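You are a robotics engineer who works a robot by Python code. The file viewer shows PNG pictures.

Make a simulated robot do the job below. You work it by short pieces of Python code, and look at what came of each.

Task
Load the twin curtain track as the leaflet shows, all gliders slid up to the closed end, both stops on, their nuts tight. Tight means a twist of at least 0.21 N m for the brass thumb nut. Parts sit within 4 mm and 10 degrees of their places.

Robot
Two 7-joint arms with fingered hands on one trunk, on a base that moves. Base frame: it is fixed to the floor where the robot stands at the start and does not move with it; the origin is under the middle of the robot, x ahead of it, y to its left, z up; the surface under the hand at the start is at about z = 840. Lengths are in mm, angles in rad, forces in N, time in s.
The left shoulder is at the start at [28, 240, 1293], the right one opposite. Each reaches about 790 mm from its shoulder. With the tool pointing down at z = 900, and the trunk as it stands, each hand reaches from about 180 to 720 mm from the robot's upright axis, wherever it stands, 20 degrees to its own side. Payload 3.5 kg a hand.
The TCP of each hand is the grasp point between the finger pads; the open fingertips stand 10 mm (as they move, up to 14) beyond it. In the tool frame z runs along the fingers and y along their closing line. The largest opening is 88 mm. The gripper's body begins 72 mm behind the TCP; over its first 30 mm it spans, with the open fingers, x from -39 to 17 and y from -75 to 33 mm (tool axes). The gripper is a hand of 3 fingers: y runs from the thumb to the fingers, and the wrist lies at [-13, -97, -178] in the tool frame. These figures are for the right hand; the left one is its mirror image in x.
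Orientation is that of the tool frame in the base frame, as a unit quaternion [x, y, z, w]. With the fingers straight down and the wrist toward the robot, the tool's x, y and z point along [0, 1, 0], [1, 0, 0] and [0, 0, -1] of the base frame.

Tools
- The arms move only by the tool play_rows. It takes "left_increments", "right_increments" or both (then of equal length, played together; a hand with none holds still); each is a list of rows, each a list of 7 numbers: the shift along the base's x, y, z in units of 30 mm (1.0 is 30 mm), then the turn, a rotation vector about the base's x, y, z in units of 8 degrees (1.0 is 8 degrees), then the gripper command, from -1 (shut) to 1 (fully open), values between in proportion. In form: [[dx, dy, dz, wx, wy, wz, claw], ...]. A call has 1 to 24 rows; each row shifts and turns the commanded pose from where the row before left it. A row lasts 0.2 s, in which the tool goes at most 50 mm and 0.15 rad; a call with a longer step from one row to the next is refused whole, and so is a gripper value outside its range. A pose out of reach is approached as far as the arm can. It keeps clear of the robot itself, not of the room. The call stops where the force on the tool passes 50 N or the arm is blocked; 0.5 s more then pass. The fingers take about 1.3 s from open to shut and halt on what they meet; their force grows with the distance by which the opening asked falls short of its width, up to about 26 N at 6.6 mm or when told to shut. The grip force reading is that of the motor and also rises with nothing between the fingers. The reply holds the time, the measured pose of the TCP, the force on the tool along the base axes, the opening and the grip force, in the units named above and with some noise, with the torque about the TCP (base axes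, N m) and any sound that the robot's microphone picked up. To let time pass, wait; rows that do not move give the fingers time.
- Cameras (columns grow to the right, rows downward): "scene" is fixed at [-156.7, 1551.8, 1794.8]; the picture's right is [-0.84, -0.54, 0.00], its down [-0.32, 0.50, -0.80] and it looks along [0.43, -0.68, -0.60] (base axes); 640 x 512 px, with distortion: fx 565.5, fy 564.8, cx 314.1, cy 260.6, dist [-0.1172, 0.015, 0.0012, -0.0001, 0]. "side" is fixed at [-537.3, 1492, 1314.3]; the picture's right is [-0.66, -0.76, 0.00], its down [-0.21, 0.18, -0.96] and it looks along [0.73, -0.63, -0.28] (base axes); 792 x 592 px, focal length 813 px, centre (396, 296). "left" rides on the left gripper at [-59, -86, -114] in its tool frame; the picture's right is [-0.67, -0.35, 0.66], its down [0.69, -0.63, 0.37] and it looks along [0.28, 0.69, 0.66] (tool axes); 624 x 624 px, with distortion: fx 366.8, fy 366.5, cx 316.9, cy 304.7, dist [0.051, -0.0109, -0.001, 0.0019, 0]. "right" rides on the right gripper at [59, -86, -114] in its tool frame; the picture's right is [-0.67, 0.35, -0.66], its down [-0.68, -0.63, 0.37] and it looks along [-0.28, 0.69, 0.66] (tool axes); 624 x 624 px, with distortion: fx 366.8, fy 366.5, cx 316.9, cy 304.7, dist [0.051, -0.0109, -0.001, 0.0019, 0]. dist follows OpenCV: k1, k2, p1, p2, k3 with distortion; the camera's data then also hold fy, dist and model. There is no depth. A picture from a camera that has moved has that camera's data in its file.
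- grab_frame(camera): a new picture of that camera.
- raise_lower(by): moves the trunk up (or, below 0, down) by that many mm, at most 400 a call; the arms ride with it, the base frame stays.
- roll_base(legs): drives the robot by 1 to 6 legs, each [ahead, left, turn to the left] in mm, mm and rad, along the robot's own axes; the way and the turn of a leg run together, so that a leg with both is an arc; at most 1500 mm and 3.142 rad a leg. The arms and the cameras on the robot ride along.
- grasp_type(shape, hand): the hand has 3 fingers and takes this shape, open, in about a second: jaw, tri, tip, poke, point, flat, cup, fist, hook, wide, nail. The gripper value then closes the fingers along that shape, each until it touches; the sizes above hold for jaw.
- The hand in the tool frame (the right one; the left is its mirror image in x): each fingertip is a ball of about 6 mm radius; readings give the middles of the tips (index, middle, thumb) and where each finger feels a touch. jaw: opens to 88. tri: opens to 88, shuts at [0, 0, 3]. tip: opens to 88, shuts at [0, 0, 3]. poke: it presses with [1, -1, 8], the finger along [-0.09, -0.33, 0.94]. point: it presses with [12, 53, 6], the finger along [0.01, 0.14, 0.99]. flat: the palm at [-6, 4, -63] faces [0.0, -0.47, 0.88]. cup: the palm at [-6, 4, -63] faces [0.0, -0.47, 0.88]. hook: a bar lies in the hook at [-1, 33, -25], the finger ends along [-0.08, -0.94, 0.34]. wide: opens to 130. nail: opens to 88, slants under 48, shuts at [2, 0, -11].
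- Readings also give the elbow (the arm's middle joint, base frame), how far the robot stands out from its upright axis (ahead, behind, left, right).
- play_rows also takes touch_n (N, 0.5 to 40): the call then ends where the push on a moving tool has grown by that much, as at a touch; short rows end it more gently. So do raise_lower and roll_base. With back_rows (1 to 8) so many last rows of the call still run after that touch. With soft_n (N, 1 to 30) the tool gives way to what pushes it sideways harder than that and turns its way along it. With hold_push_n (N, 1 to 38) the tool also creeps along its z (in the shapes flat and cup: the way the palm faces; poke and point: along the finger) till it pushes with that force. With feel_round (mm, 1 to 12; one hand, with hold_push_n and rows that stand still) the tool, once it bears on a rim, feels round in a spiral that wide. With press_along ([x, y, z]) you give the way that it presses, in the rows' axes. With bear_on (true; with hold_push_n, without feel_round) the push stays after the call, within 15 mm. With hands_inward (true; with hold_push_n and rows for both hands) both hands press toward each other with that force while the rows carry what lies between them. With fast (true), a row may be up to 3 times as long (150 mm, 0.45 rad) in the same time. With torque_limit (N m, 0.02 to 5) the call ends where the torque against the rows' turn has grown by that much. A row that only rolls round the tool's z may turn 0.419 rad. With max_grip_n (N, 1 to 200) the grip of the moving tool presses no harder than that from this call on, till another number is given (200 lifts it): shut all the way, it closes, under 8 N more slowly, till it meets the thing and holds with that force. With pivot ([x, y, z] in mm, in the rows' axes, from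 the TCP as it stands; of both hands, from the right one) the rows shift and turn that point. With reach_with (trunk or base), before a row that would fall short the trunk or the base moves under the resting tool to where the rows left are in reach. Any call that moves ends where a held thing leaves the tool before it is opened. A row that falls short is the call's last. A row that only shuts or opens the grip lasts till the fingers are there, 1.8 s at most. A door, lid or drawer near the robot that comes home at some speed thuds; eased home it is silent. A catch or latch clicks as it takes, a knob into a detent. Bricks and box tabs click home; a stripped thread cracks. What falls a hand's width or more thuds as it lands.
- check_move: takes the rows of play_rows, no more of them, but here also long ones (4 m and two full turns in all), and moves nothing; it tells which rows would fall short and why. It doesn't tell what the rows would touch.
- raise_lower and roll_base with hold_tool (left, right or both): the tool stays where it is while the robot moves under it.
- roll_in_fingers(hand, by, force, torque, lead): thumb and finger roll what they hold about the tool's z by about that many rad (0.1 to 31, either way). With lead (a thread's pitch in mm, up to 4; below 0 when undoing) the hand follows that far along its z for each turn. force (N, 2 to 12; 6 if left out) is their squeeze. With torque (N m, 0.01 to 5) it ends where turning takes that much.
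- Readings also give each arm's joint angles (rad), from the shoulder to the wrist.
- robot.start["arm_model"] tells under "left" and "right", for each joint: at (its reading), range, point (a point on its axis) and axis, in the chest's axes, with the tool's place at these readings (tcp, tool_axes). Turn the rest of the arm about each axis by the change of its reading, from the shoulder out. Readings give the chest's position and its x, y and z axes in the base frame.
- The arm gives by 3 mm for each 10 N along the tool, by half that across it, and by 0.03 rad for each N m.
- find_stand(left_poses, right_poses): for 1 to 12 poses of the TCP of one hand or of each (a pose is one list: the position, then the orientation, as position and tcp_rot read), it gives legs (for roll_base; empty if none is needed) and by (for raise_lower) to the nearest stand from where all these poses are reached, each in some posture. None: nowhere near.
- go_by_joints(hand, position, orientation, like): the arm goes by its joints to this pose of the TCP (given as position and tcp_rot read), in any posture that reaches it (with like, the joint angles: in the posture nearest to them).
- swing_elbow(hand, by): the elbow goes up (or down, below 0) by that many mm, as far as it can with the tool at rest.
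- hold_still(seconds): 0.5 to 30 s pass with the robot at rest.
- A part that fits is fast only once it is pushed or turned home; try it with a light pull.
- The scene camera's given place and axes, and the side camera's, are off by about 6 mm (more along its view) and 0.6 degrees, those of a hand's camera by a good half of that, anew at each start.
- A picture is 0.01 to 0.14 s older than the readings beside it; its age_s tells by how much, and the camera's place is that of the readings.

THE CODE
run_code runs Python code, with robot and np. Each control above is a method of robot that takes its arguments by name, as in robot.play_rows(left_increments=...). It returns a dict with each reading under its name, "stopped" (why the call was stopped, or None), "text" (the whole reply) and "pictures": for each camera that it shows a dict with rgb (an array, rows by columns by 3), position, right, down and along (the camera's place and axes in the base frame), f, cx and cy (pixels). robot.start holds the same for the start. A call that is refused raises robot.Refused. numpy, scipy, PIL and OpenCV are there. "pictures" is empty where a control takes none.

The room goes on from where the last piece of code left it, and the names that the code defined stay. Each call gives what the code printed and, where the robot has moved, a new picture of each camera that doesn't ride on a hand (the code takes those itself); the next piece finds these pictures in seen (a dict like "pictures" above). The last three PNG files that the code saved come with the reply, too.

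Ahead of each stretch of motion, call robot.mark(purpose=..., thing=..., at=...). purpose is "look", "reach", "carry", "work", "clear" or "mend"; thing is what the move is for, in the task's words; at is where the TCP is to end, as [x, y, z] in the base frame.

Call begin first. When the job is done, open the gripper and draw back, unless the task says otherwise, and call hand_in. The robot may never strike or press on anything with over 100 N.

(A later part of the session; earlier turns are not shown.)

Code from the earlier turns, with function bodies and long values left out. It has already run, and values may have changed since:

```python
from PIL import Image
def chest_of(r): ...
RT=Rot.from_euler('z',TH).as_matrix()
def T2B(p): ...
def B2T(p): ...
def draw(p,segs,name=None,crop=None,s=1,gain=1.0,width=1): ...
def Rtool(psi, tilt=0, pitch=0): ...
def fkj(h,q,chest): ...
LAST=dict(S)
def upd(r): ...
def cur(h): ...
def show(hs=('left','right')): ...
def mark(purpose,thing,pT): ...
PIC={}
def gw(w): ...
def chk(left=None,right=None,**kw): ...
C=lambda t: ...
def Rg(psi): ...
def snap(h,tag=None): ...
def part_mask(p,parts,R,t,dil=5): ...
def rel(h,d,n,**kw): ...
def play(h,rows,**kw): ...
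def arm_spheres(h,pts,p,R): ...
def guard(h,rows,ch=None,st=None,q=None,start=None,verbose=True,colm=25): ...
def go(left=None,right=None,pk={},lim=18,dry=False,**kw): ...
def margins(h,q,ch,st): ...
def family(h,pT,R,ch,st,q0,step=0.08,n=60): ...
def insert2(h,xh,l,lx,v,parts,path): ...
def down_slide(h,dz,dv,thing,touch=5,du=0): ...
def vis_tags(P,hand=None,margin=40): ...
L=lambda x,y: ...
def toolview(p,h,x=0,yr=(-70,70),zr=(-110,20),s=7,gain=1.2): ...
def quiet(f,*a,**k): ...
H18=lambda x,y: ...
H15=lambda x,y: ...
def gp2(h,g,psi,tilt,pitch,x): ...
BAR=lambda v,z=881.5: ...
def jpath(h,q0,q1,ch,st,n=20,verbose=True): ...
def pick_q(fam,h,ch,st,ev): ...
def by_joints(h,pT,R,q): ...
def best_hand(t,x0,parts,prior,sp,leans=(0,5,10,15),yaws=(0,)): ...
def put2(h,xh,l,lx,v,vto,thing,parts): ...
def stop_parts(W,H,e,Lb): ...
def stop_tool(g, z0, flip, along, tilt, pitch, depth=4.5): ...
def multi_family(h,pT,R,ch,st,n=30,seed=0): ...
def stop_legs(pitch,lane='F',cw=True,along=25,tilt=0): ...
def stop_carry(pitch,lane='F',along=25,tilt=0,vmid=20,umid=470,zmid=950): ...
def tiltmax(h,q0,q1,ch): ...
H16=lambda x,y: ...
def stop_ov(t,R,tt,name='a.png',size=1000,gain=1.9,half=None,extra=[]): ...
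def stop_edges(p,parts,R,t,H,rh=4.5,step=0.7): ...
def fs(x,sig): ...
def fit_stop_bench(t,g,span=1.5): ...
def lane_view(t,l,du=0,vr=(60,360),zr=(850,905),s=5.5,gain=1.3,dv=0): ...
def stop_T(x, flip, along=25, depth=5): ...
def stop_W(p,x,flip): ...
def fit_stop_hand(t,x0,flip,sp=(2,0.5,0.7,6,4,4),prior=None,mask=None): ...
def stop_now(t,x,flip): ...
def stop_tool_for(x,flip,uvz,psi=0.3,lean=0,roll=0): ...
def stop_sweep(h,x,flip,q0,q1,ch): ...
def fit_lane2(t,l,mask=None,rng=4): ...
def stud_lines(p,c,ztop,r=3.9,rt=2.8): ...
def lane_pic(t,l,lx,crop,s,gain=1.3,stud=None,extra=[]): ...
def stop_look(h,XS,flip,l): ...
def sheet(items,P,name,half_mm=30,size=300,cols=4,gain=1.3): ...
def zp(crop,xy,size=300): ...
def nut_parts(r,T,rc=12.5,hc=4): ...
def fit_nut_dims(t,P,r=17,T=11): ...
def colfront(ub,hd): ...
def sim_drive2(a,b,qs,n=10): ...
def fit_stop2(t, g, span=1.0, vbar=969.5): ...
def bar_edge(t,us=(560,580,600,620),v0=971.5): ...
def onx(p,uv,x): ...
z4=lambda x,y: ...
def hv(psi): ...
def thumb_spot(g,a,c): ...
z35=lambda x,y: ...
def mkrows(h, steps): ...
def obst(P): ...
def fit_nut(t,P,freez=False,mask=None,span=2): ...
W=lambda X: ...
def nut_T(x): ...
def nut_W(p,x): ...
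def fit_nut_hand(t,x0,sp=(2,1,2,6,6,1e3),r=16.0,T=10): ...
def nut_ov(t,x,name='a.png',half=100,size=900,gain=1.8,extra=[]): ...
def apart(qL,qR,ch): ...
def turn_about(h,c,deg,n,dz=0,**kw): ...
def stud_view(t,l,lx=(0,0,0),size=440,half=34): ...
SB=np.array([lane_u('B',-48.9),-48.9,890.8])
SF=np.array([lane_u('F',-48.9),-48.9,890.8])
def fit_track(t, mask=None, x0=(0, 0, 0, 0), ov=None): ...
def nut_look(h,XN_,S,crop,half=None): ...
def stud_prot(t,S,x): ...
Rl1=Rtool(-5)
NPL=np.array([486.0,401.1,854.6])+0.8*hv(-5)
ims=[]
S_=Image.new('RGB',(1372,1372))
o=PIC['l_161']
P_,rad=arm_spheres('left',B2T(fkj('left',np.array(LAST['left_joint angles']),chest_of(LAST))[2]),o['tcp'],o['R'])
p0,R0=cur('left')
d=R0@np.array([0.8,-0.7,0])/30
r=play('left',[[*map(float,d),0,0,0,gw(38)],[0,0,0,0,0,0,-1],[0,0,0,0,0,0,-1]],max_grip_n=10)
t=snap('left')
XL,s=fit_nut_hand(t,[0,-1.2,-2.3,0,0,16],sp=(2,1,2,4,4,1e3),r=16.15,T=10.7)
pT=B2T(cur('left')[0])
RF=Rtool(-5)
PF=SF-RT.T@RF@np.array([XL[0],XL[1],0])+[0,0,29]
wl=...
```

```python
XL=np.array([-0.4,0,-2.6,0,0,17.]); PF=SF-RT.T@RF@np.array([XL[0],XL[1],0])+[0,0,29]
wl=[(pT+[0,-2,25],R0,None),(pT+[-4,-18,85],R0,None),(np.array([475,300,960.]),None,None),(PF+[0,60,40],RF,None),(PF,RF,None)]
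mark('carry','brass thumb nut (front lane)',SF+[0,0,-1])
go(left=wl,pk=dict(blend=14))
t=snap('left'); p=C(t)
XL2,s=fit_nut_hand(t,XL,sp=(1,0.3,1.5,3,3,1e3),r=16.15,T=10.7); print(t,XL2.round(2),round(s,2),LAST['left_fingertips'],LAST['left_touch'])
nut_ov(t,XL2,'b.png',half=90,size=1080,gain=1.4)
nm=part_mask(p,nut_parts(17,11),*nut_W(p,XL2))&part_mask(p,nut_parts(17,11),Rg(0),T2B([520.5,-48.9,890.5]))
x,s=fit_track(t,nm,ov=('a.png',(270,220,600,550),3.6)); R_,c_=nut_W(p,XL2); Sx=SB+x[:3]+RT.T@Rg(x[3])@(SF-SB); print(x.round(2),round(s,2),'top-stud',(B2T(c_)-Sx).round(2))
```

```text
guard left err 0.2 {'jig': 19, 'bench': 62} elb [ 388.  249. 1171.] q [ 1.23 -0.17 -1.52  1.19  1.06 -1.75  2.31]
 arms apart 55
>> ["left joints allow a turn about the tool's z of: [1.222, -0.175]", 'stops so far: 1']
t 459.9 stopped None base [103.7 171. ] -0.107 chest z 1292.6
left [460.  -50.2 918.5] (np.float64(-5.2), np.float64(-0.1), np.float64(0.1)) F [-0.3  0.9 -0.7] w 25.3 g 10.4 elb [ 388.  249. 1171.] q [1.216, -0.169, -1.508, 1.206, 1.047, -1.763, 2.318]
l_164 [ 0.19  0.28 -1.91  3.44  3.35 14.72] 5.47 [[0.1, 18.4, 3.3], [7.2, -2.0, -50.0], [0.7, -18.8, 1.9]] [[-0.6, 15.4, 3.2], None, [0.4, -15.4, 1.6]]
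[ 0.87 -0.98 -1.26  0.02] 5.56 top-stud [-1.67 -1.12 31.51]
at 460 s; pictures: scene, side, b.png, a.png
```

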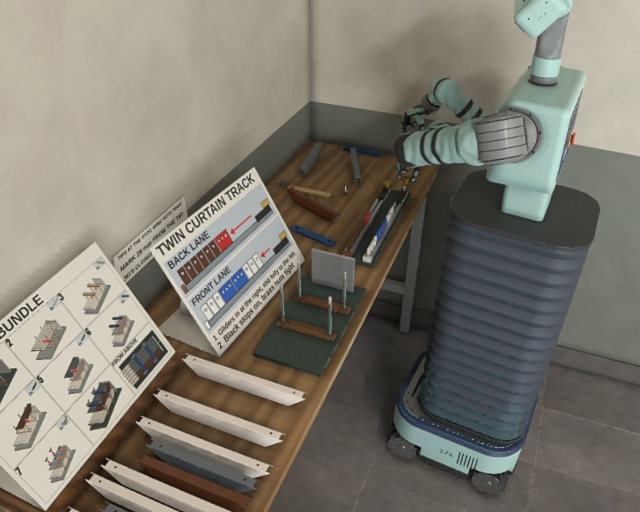

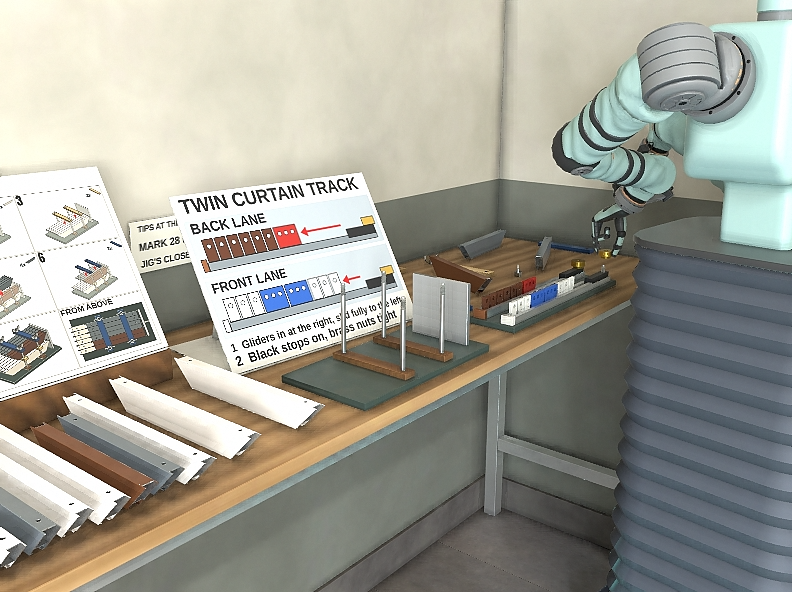

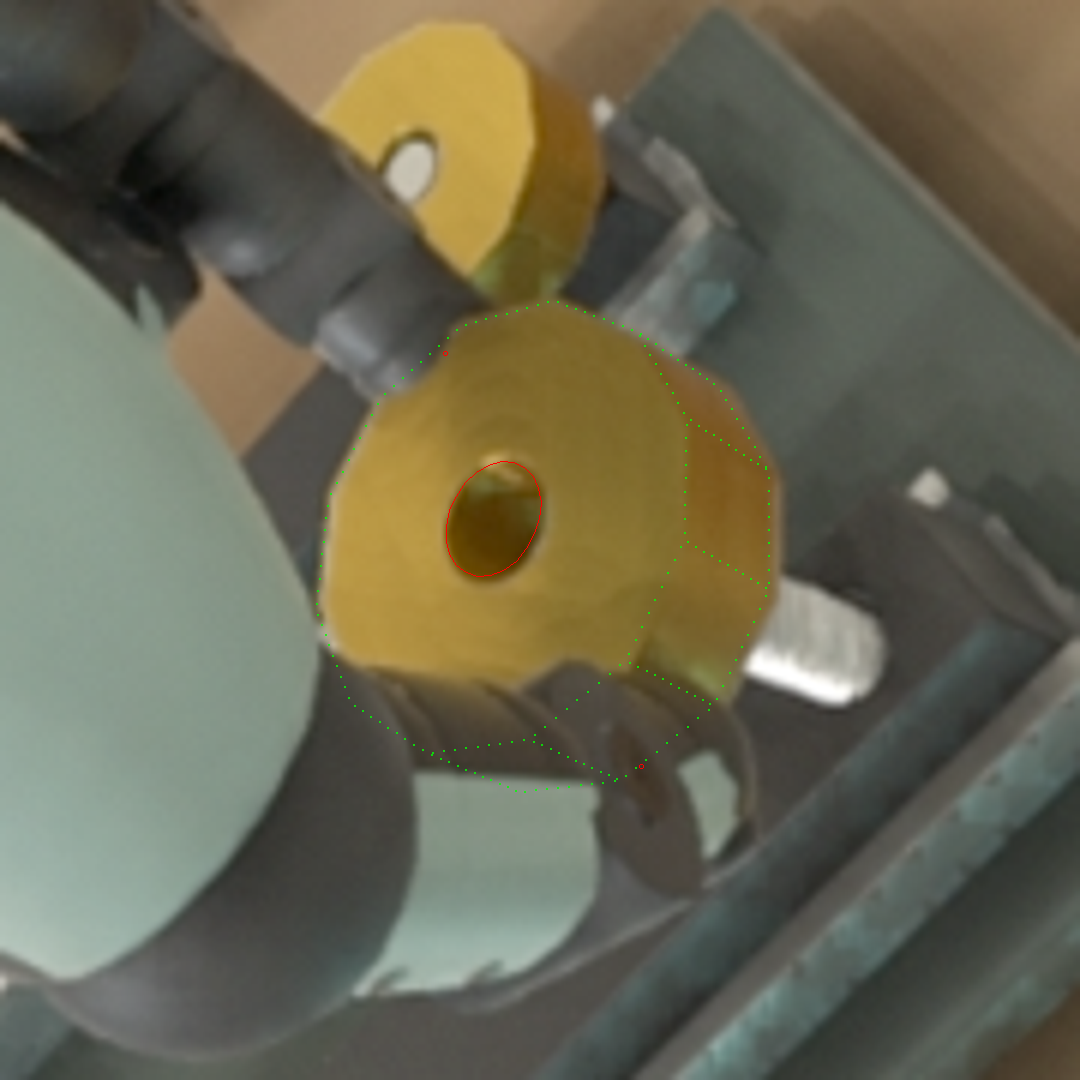

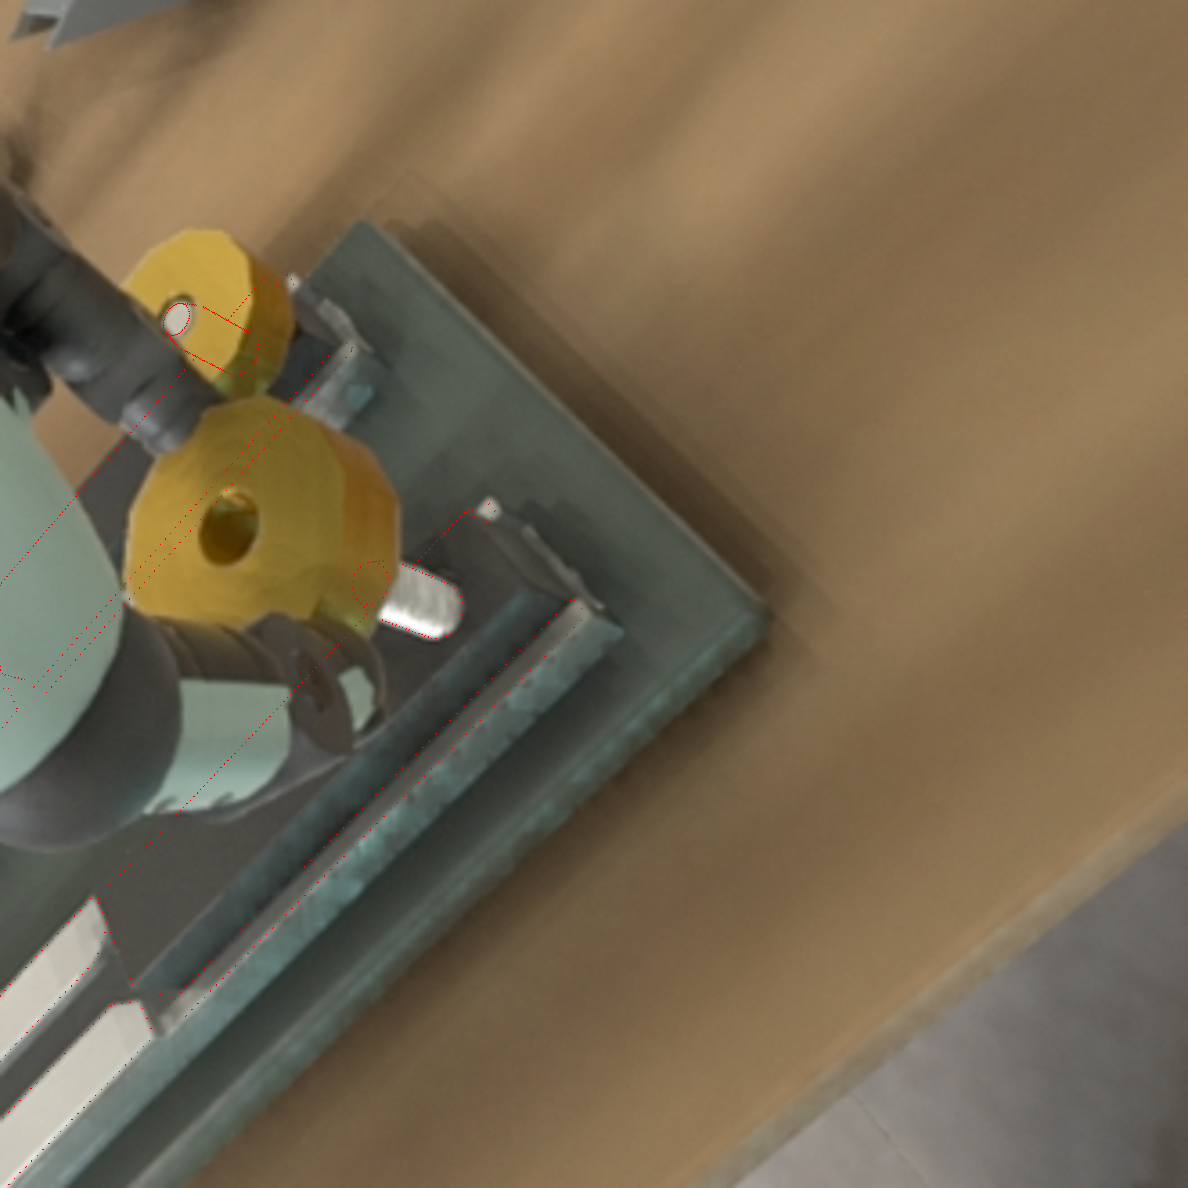

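```python
r=rel('left',[2.1,0.65,-10.5],3)
def nut_look2(XL_,crop=(270,220,560,510),held=True):
    t=snap('left'); p=C(t)
    X2,s=fit_nut_hand(t,XL_,sp=(1,0.3 if held else 2,1.5,3,3,1e3),r=16.15,T=10.7)
    nm=part_mask(p,nut_parts(17,11),*nut_W(p,X2))&part_mask(p,nut_parts(17,11),Rg(0),T2B([520.5,-48.9,890.5]))
    x,s2=fit_track(t,nm,ov=('a.png',crop,4.0)); R_,c_=nut_W(p,X2); Sx=SB+x[:3]+RT.T@Rg(x[3])@(SF-SB); ax=RT.T@R_[:,2]; bot=B2T(c_)-15.5*ax
    print(t,'nut',X2.round(2),round(s,2),'axis lean deg',np.degrees(ax[:2]).round(1),'| track',x.round(2),round(s2,2),'| top-stud',(B2T(c_)-Sx).round(2),'collar-stud',(bot-Sx).round(2)); print(LAST['left_fingertips'],LAST.get('left_touch'))
    return t,X2,x
t,XL2,x=nut_look2(np.array([0.1,0.1,-2.0,2,1.5,15]))
```

```text
>> ['stops so far: 1']
t 460.9 stopped None base [103.7 171. ] -0.107 chest z 1292.6
left [463.5 -50.  908.9] (np.float64(-5.4), np.float64(-0.2), np.float64(0.0)) F [-0.1 -0.9 -0.4] w 25.3 g 9.8 elb [ 386.  247. 1166.] q [1.203, -0.176, -1.525, 1.173, 1.018, -1.719, 2.299]
l_165 nut [ 0.67 -0.05 -1.89  2.12  1.63 15.22] 5.46 axis lean deg [ 2.1 -1.8] | track [ 0.75  0.02 -1.12  0.05] 5.37 | top-stud [ 1.22  0.26 21.28] collar-stud [0.67 0.75 5.8 ]
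[[0.1, 18.4, 3.3], [7.2, -2.0, -50.0], [0.7, -18.8, 1.9]] [[-0.6, 15.5, 3.4], None, [1.3, -15.5, 2.8]]
at 461 s; pictures: scene, side, a.png
```

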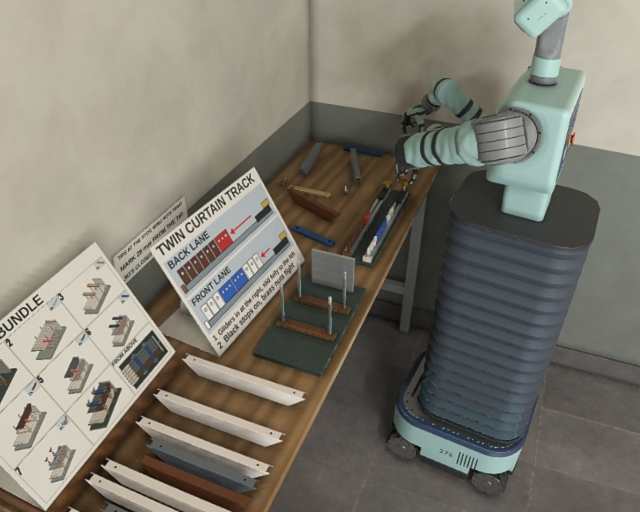

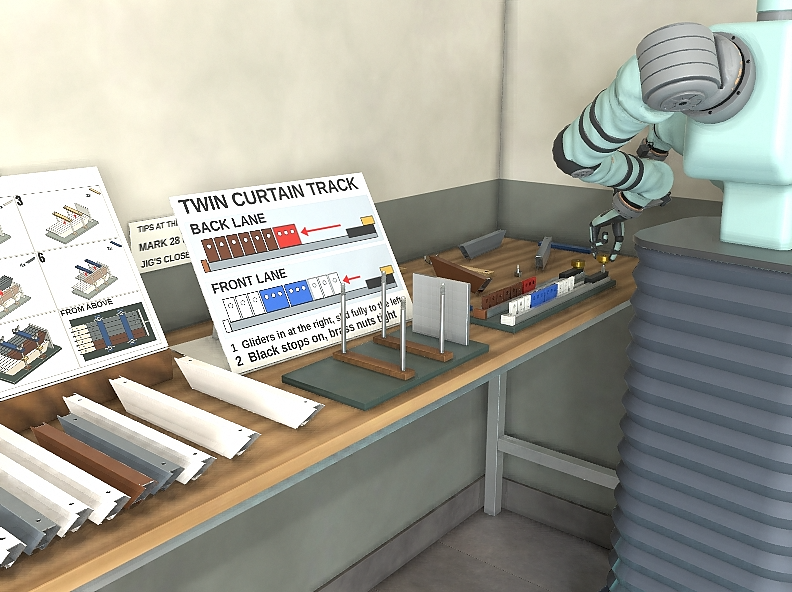

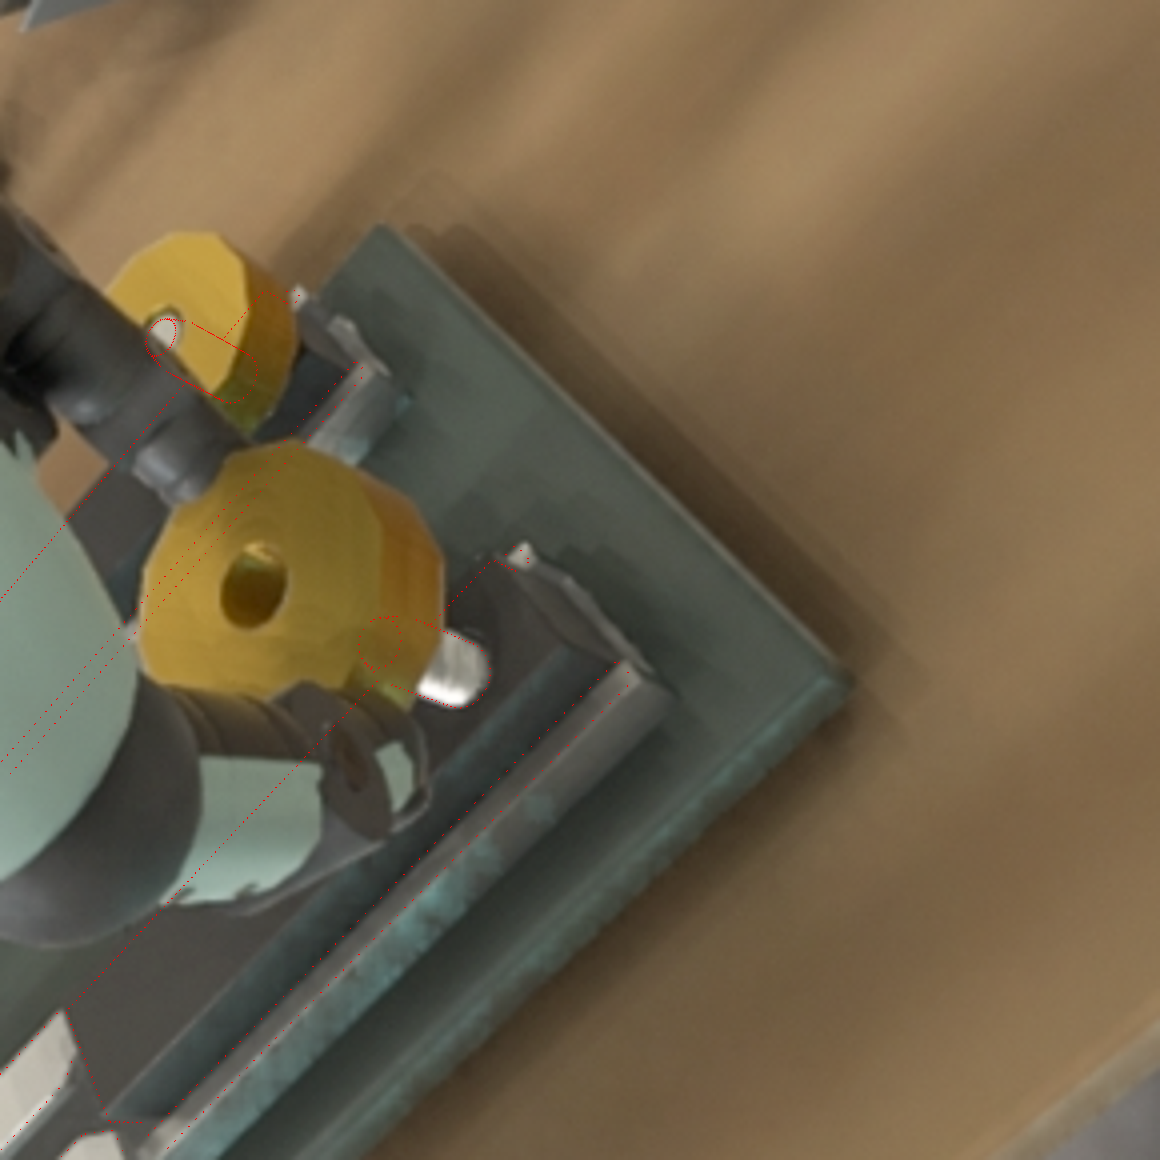

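```python
steps=[((-0.45,-0.5,-2),0,0)]+[((0,0,-2),0,0)]*3+[((-0.1,0.05,-2),0,0)]*4+[((0,0,-2),0,0)]*4
rows=mkrows('left',steps)
for r_ in rows: r_[6]=-1.
r=play('left',rows,touch_n=4)
t,XL2,x=nut_look2(XL2)
```

```text
>> ['stops so far: 1']
t 463.6 stopped stopped in row 11 (left hand): the force on the tool changed by as much as was asked; the commanded pose now lies on the row's line, as far along as the tool got base [103.7 171.1] -0.107 chest z 1292.2
left [462.4 -50.8 890.7] (np.float64(-5.2), np.float64(-0.1), np.float64(-0.1)) F [2.  2.6 0.4] w 25.3 g 9.9 elb [ 377.  246. 1157.] q [1.176, -0.201, -1.553, 1.114, 0.977, -1.663, 2.281]
l_166 nut [ 0.83 -0.26 -2.4   2.59  0.66 17.11] 5.31 axis lean deg [ 2.4 -0.9] | track [ 0.78  1.3  -2.39 -0.05] 5.26 | top-stud [ 0.28 -1.13  4.67] collar-stud [ -0.37  -0.9  -10.81]
[[0.1, 18.4, 3.3], [7.2, -2.0, -50.0], [0.7, -18.8, 1.9]] [[-0.1, 15.1, 2.5], None, [0.9, -15.5, 2.0]]
at 464 s; pictures: scene, side, a.png
```

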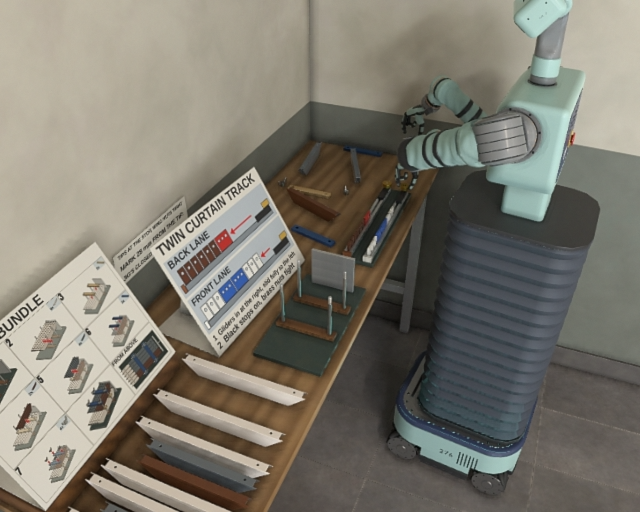

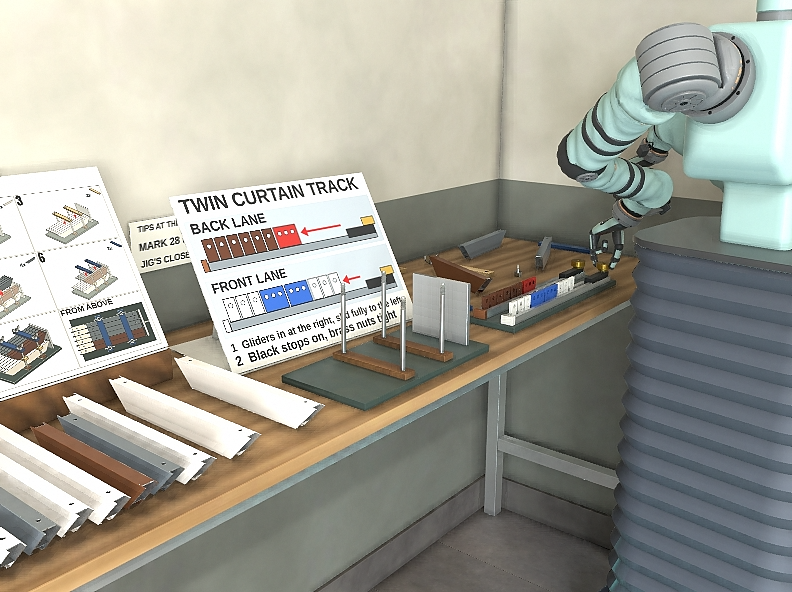

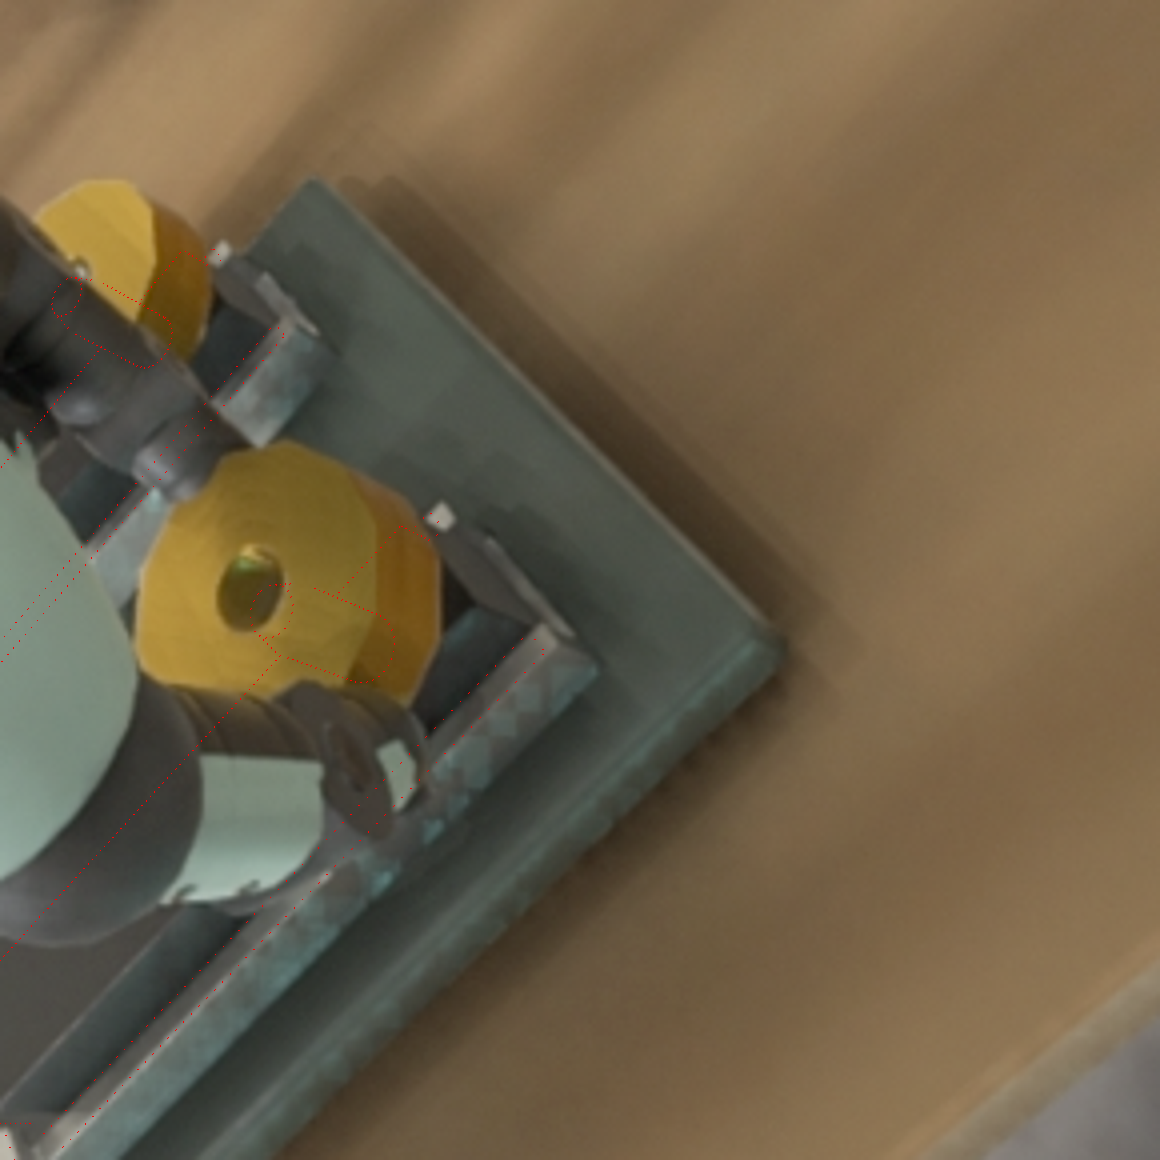

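```python
mark('work','brass thumb nut (front lane)',B2T(cur('left')[0])-[0,0,4])
r=play('left',[[0.5/30,0.65/30,-0.7/30,0,0,0,-1]]+[[0,0,-1/30,0,0,0,-1]]*4,touch_n=3.5)
t,XL2,x=nut_look2(XL2)
draw(C(t),[],'b.png',(295,325,385,405),10,1.6)
```

```text
>> ['stops so far: 1']
t 464.8 stopped stopped in row 3 (left hand): the force on the tool changed by as much as was asked; the commanded pose now lies on the row's line, as far along as the tool got base [103.7 171. ] -0.107 chest z 1292.2
left [462.4 -50.6 890.6] (np.float64(-5.2), np.float64(-0.1), np.float64(-0.1)) F [2.3 1.  0.5] w 25.3 g 10.2 elb [ 375.  248. 1156.] q [1.175, -0.199, -1.552, 1.115, 0.976, -1.665, 2.281]
l_167 nut [ 0.3  -0.66 -2.99  3.11  1.07 17.42] 5.4 axis lean deg [ 2.9 -1.3] | track [ 0.95  1.39 -2.46  0.  ] 5.37 | top-stud [-0.42 -1.38  5.29] collar-stud [ -1.2   -1.02 -10.18]
[[0.1, 18.4, 3.3], [7.2, -2.0, -50.0], [0.6, -18.6, 1.9]] [[0.3, 14.7, 2.7], None, [1.0, -14.6, 1.5]]
at 465 s; pictures: scene, side, a.png, b.png
```

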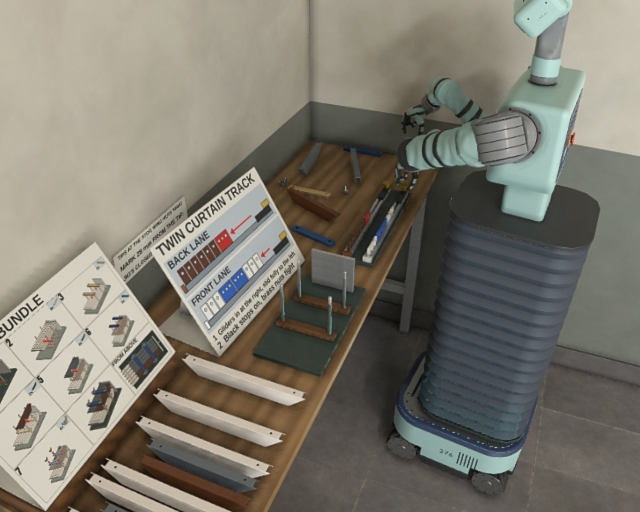

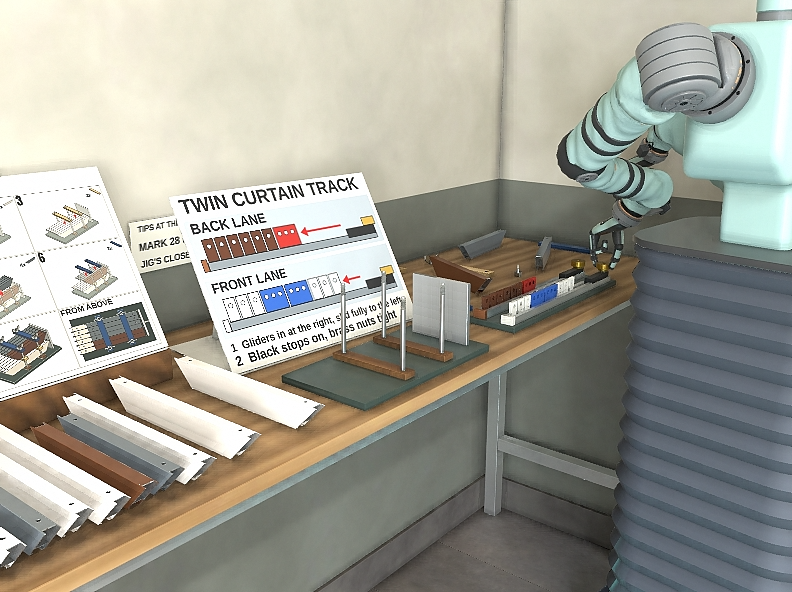

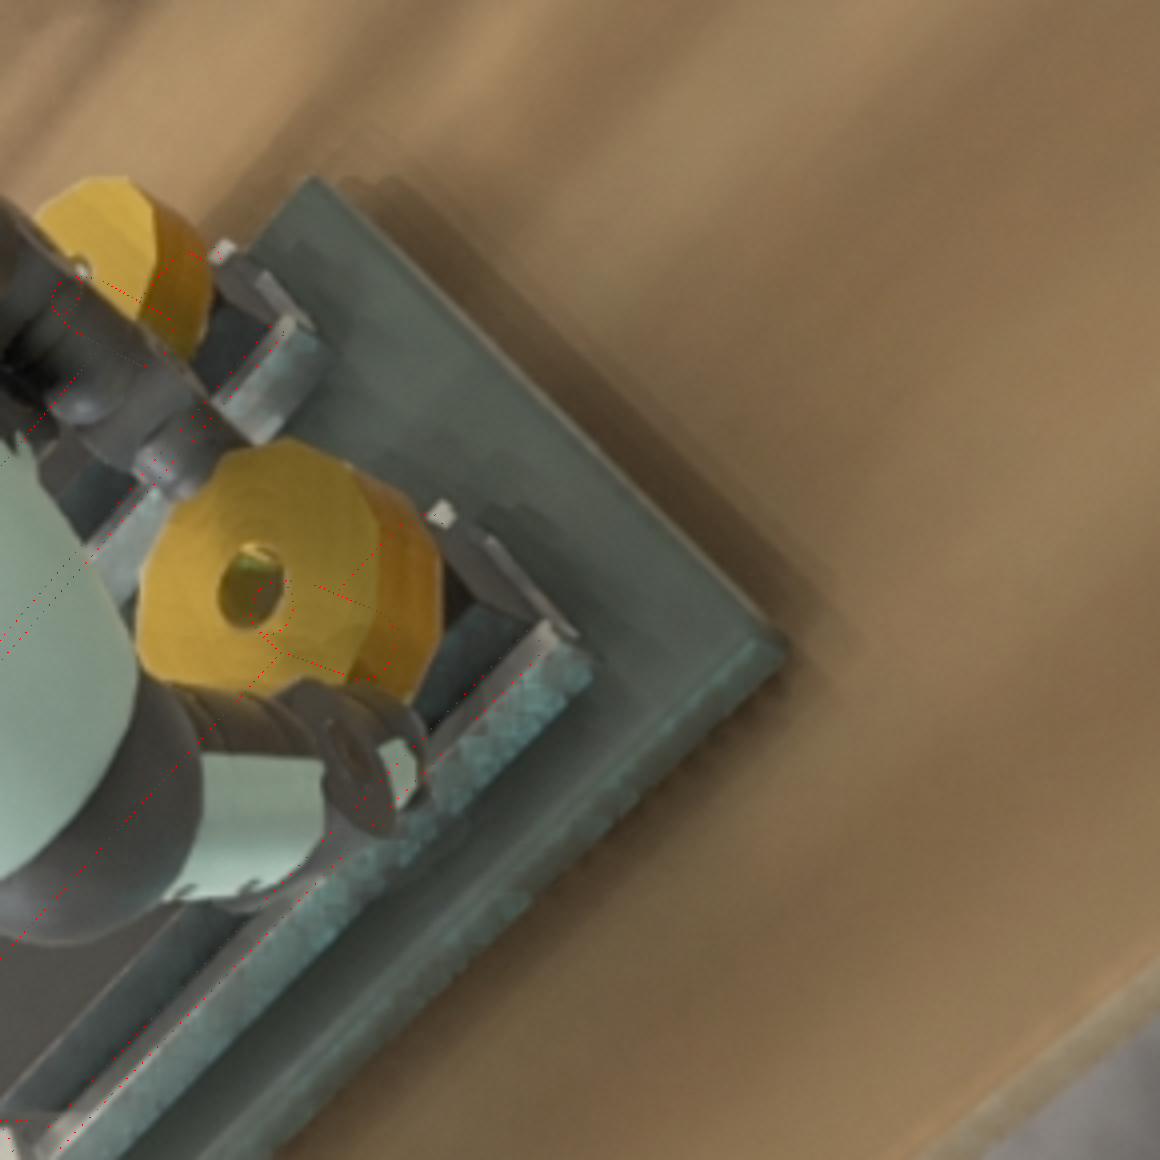

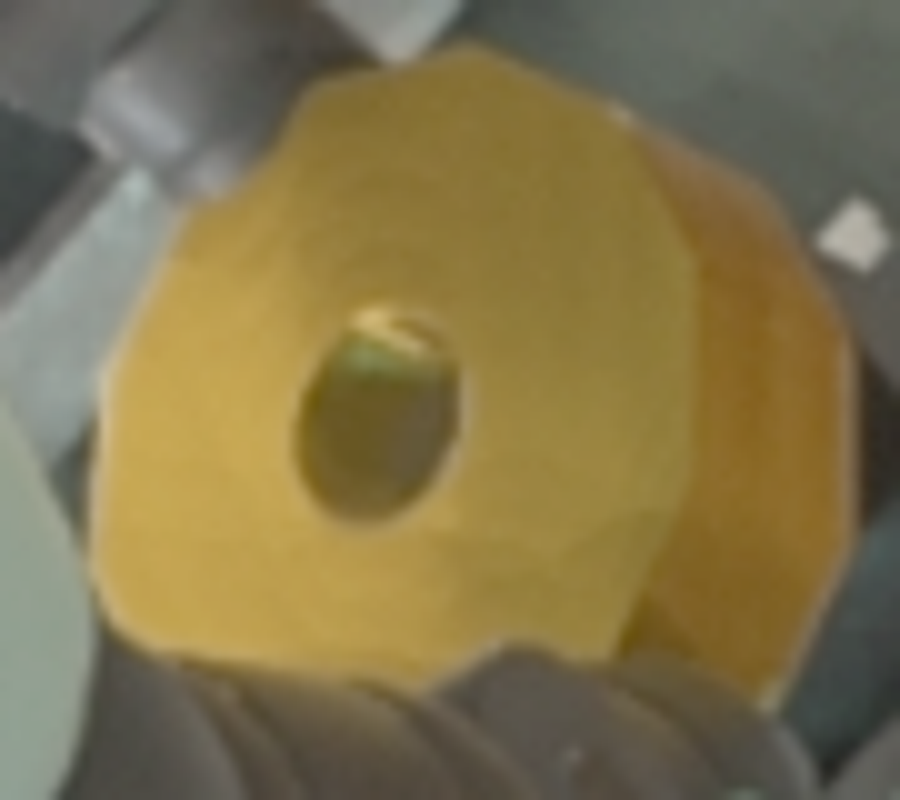

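```python
r=upd(robot.roll_in_fingers(hand='left',by=18.5,force=8,lead=1.25))
print([l for l in r['text'].split('\n') if not l.startswith(('right','chest','stands','trunk'))]); show('left')
t,XL2,x=nut_look2(XL2,held=False)
draw(C(t),[],'b.png',(285,315,395,425),9,1.6)
```

```text
['time_s: 550.5', 'left_position: [463.8, 29.9, 890.0]', 'left_tcp_rot: [0.738, 0.674, 0.007, -0.002]', 'left_ft_force: [-0.4, 0.5, 0.2]', 'left_mean force: [0.34, 0.17, -0.2]', 'left_wrist_torque: [-0.02, -0.01, 0.0]', 'left_width: 33.6', 'left_grasp_force: 0.0', 'left_shape: tip', 'left_fingertips: [[0.5, 23.1, 4.4], [8.0, -3.1, -40.1], [-0.1, -22.9, 2.6]]', 'left_joint angles: [1.096, -0.148, -1.485, 1.187, 0.838, -1.597, 2.058]', 'left_elbow: [328.5, 324.9, 1139.5]', 'robot x, y, heading: [72.9, 186.2, 0.065]', 'stops so far: 1', 'fingers rolled: 18.483', 'strokes: 32']
t 550.5 stopped None base [103.7 171. ] -0.107 chest z 1292.2
left [462.1 -49.9 890. ] (np.float64(-15.0), np.float64(0.7), np.float64(-0.4)) F [-0.3  0.6  0.2] w 33.6 g 0.0 elb [ 379.  264. 1140.] q [1.096, -0.148, -1.485, 1.187, 0.838, -1.597, 2.058]
l_168 nut [-0.02 -1.99 -0.47  2.06 -0.8   4.17] 5.59 axis lean deg [ 1.6 -0.3] | track [ 1.04  0.19 -0.97 -0.07] 5.49 | top-stud [-1.04 -0.92  2.  ] collar-stud [ -1.47  -0.85 -13.5 ]
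[[0.5, 23.1, 4.4], [8.0, -3.1, -40.1], [-0.1, -22.9, 2.6]] [[0.3, 14.7, 2.7], None, [1.0, -14.6, 1.5]]
at 551 s; pictures: scene, side, a.png, b.png
```

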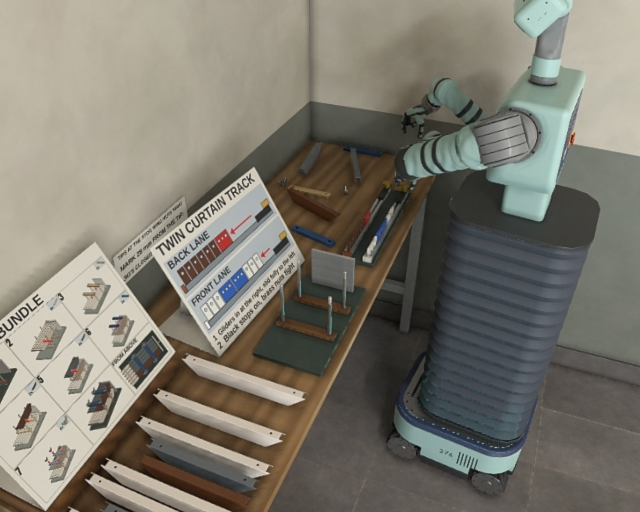

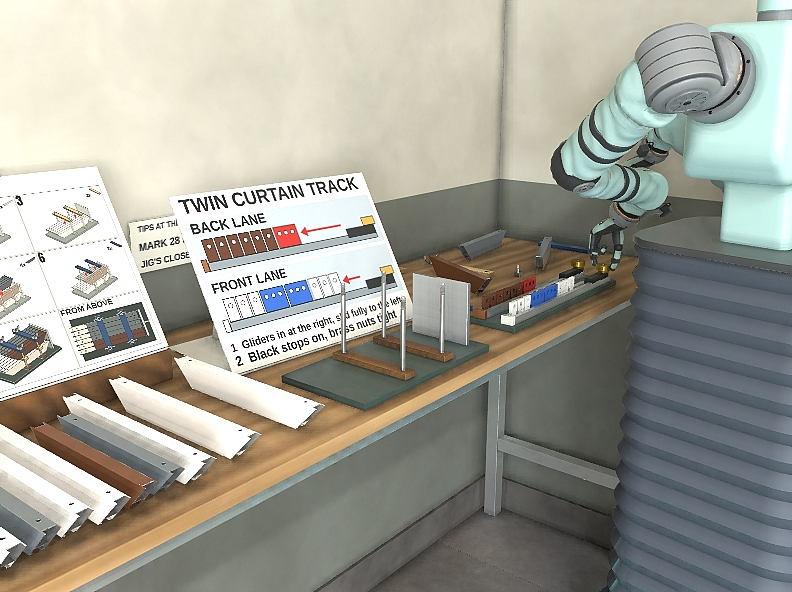

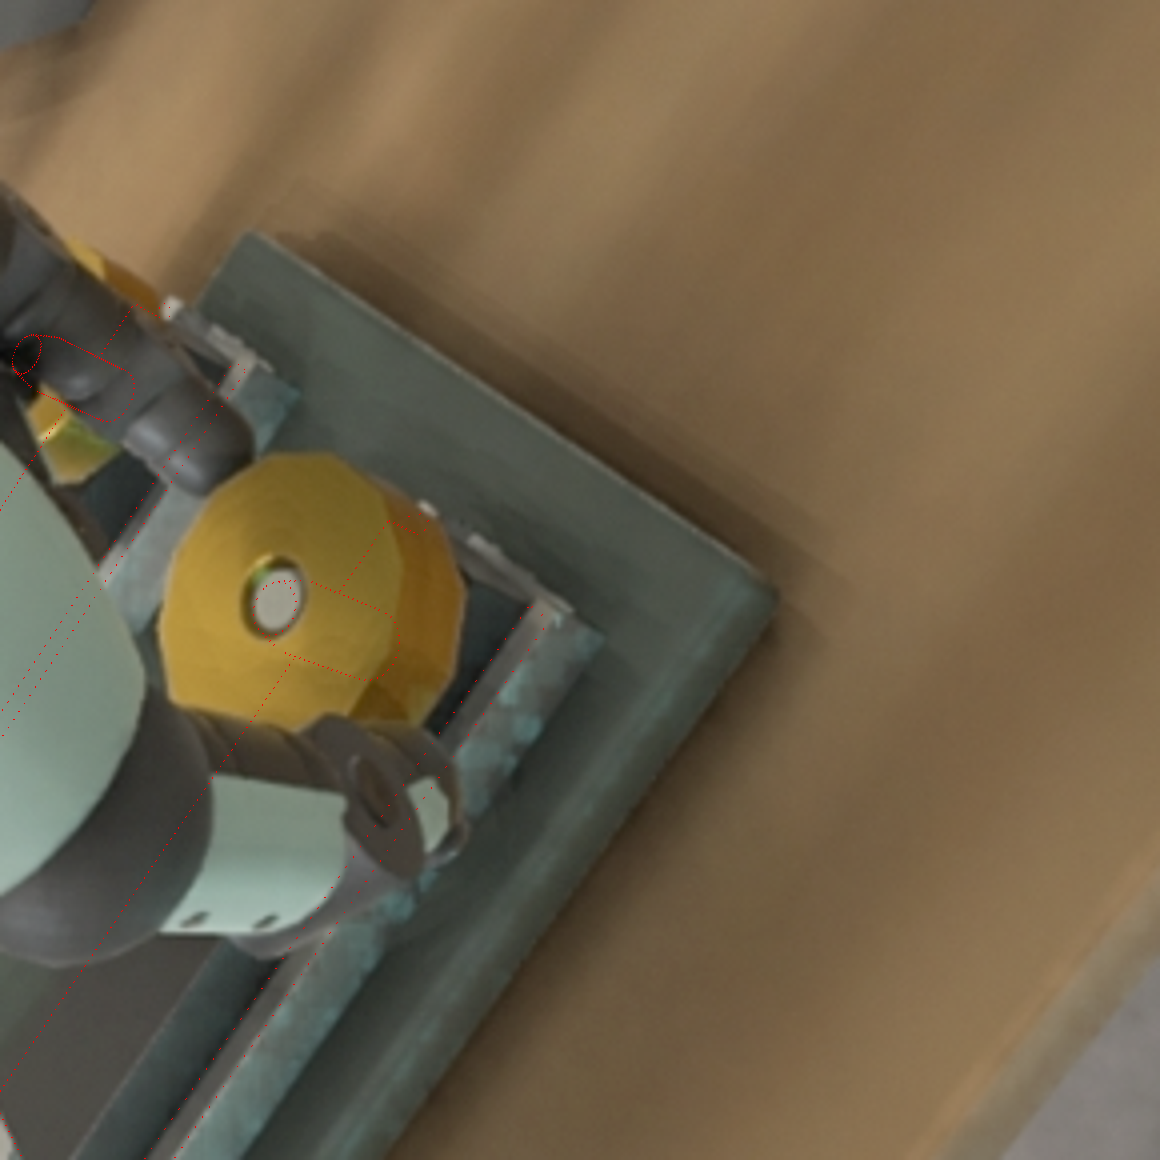

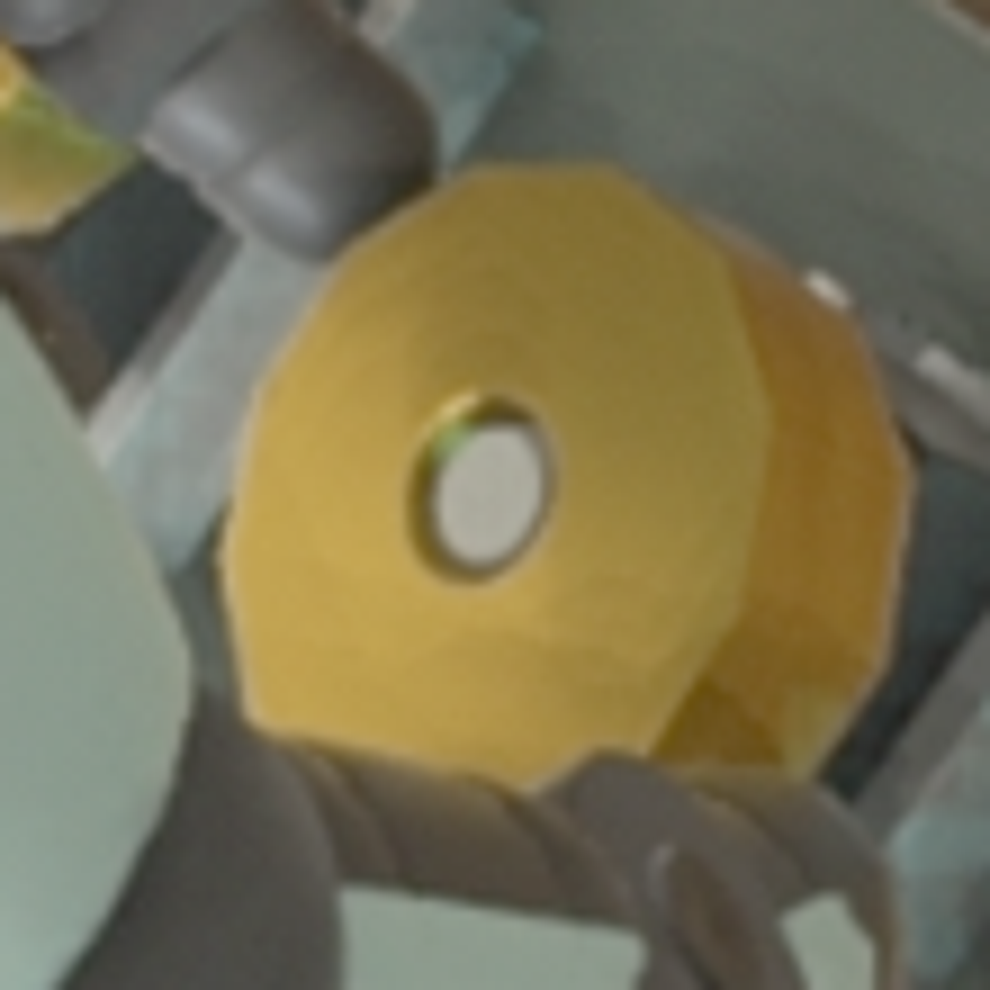

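```python
p0,R0=cur('left'); d=R0@np.array([0.1,-1.2,1.8])/30
rows=[[*map(float,d),0,0,0,gw(36)],[0,0,0,0,0,0,-1],[0,0,0,0,0,0,-1],[0,0,0,0,0,0,-1]]
r=play('left',rows,max_grip_n=22); print(r['left_fingertips'],r.get('left_touch'),r['left_wrist_torque'],r.get('left_mean force'))
print([l for l in r['text'].split('\n') if 'allow' in l])
t0=snap('left'); Xa,s=fit_nut_hand(t0,[0,-0.5,-2.2,0,0,4],sp=(2,1,2,2,2,1e3),r=16.15,T=10.7); print(t0,Xa.round(2),round(s,2)); nut_ov(t0,Xa)
rr=[[0,0,0,0,0,-2.5/8,-1]]*22
guard('left',rr); print(robot.check_move(left_increments=rr)['text'])
```

```text
>> ['stops so far: 1']
t 552.0 stopped None base [103.7 171.1] -0.107 chest z 1291.9
left [461.3 -49.8 888. ] (np.float64(-15.0), np.float64(0.5), np.float64(-0.5)) F [2.1 0.2 0.4] w 21.2 g 21.4 elb [ 382.  265. 1144.] q [1.115, -0.145, -1.51, 1.19, 0.857, -1.59, 2.08]
[[1.7, 17.2, 2.4], [7.8, -2.5, -45.6], [-0.7, -18.3, 2.6]] [[0.3, 15.5, 3.7], None, [-0.5, -13.8, 1.7]] [0.01, -0.04, 0.0] [1.81, 0.44, 0.18]
["left joints allow a turn about the tool's z of: [1.047, -0.175]"]
l_169 [-0.11 -0.58 -0.79  2.04 -1.35  5.35] 5.43
 guard left err 0.1 {'bench': 78, 'col': 82} elb [ 431.  301. 1201.] q [ 1.33  0.07 -1.74  1.28  0.99 -0.65  0.98]
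every row is in reach
left fingertips at the last pose, as now bent (base frame): [[473.0, 15.0, 886.0], [467.0, 37.0, 935.0], [453.0, 46.0, 887.0]]
at 552 s; pictures: scene, side, a.png
```

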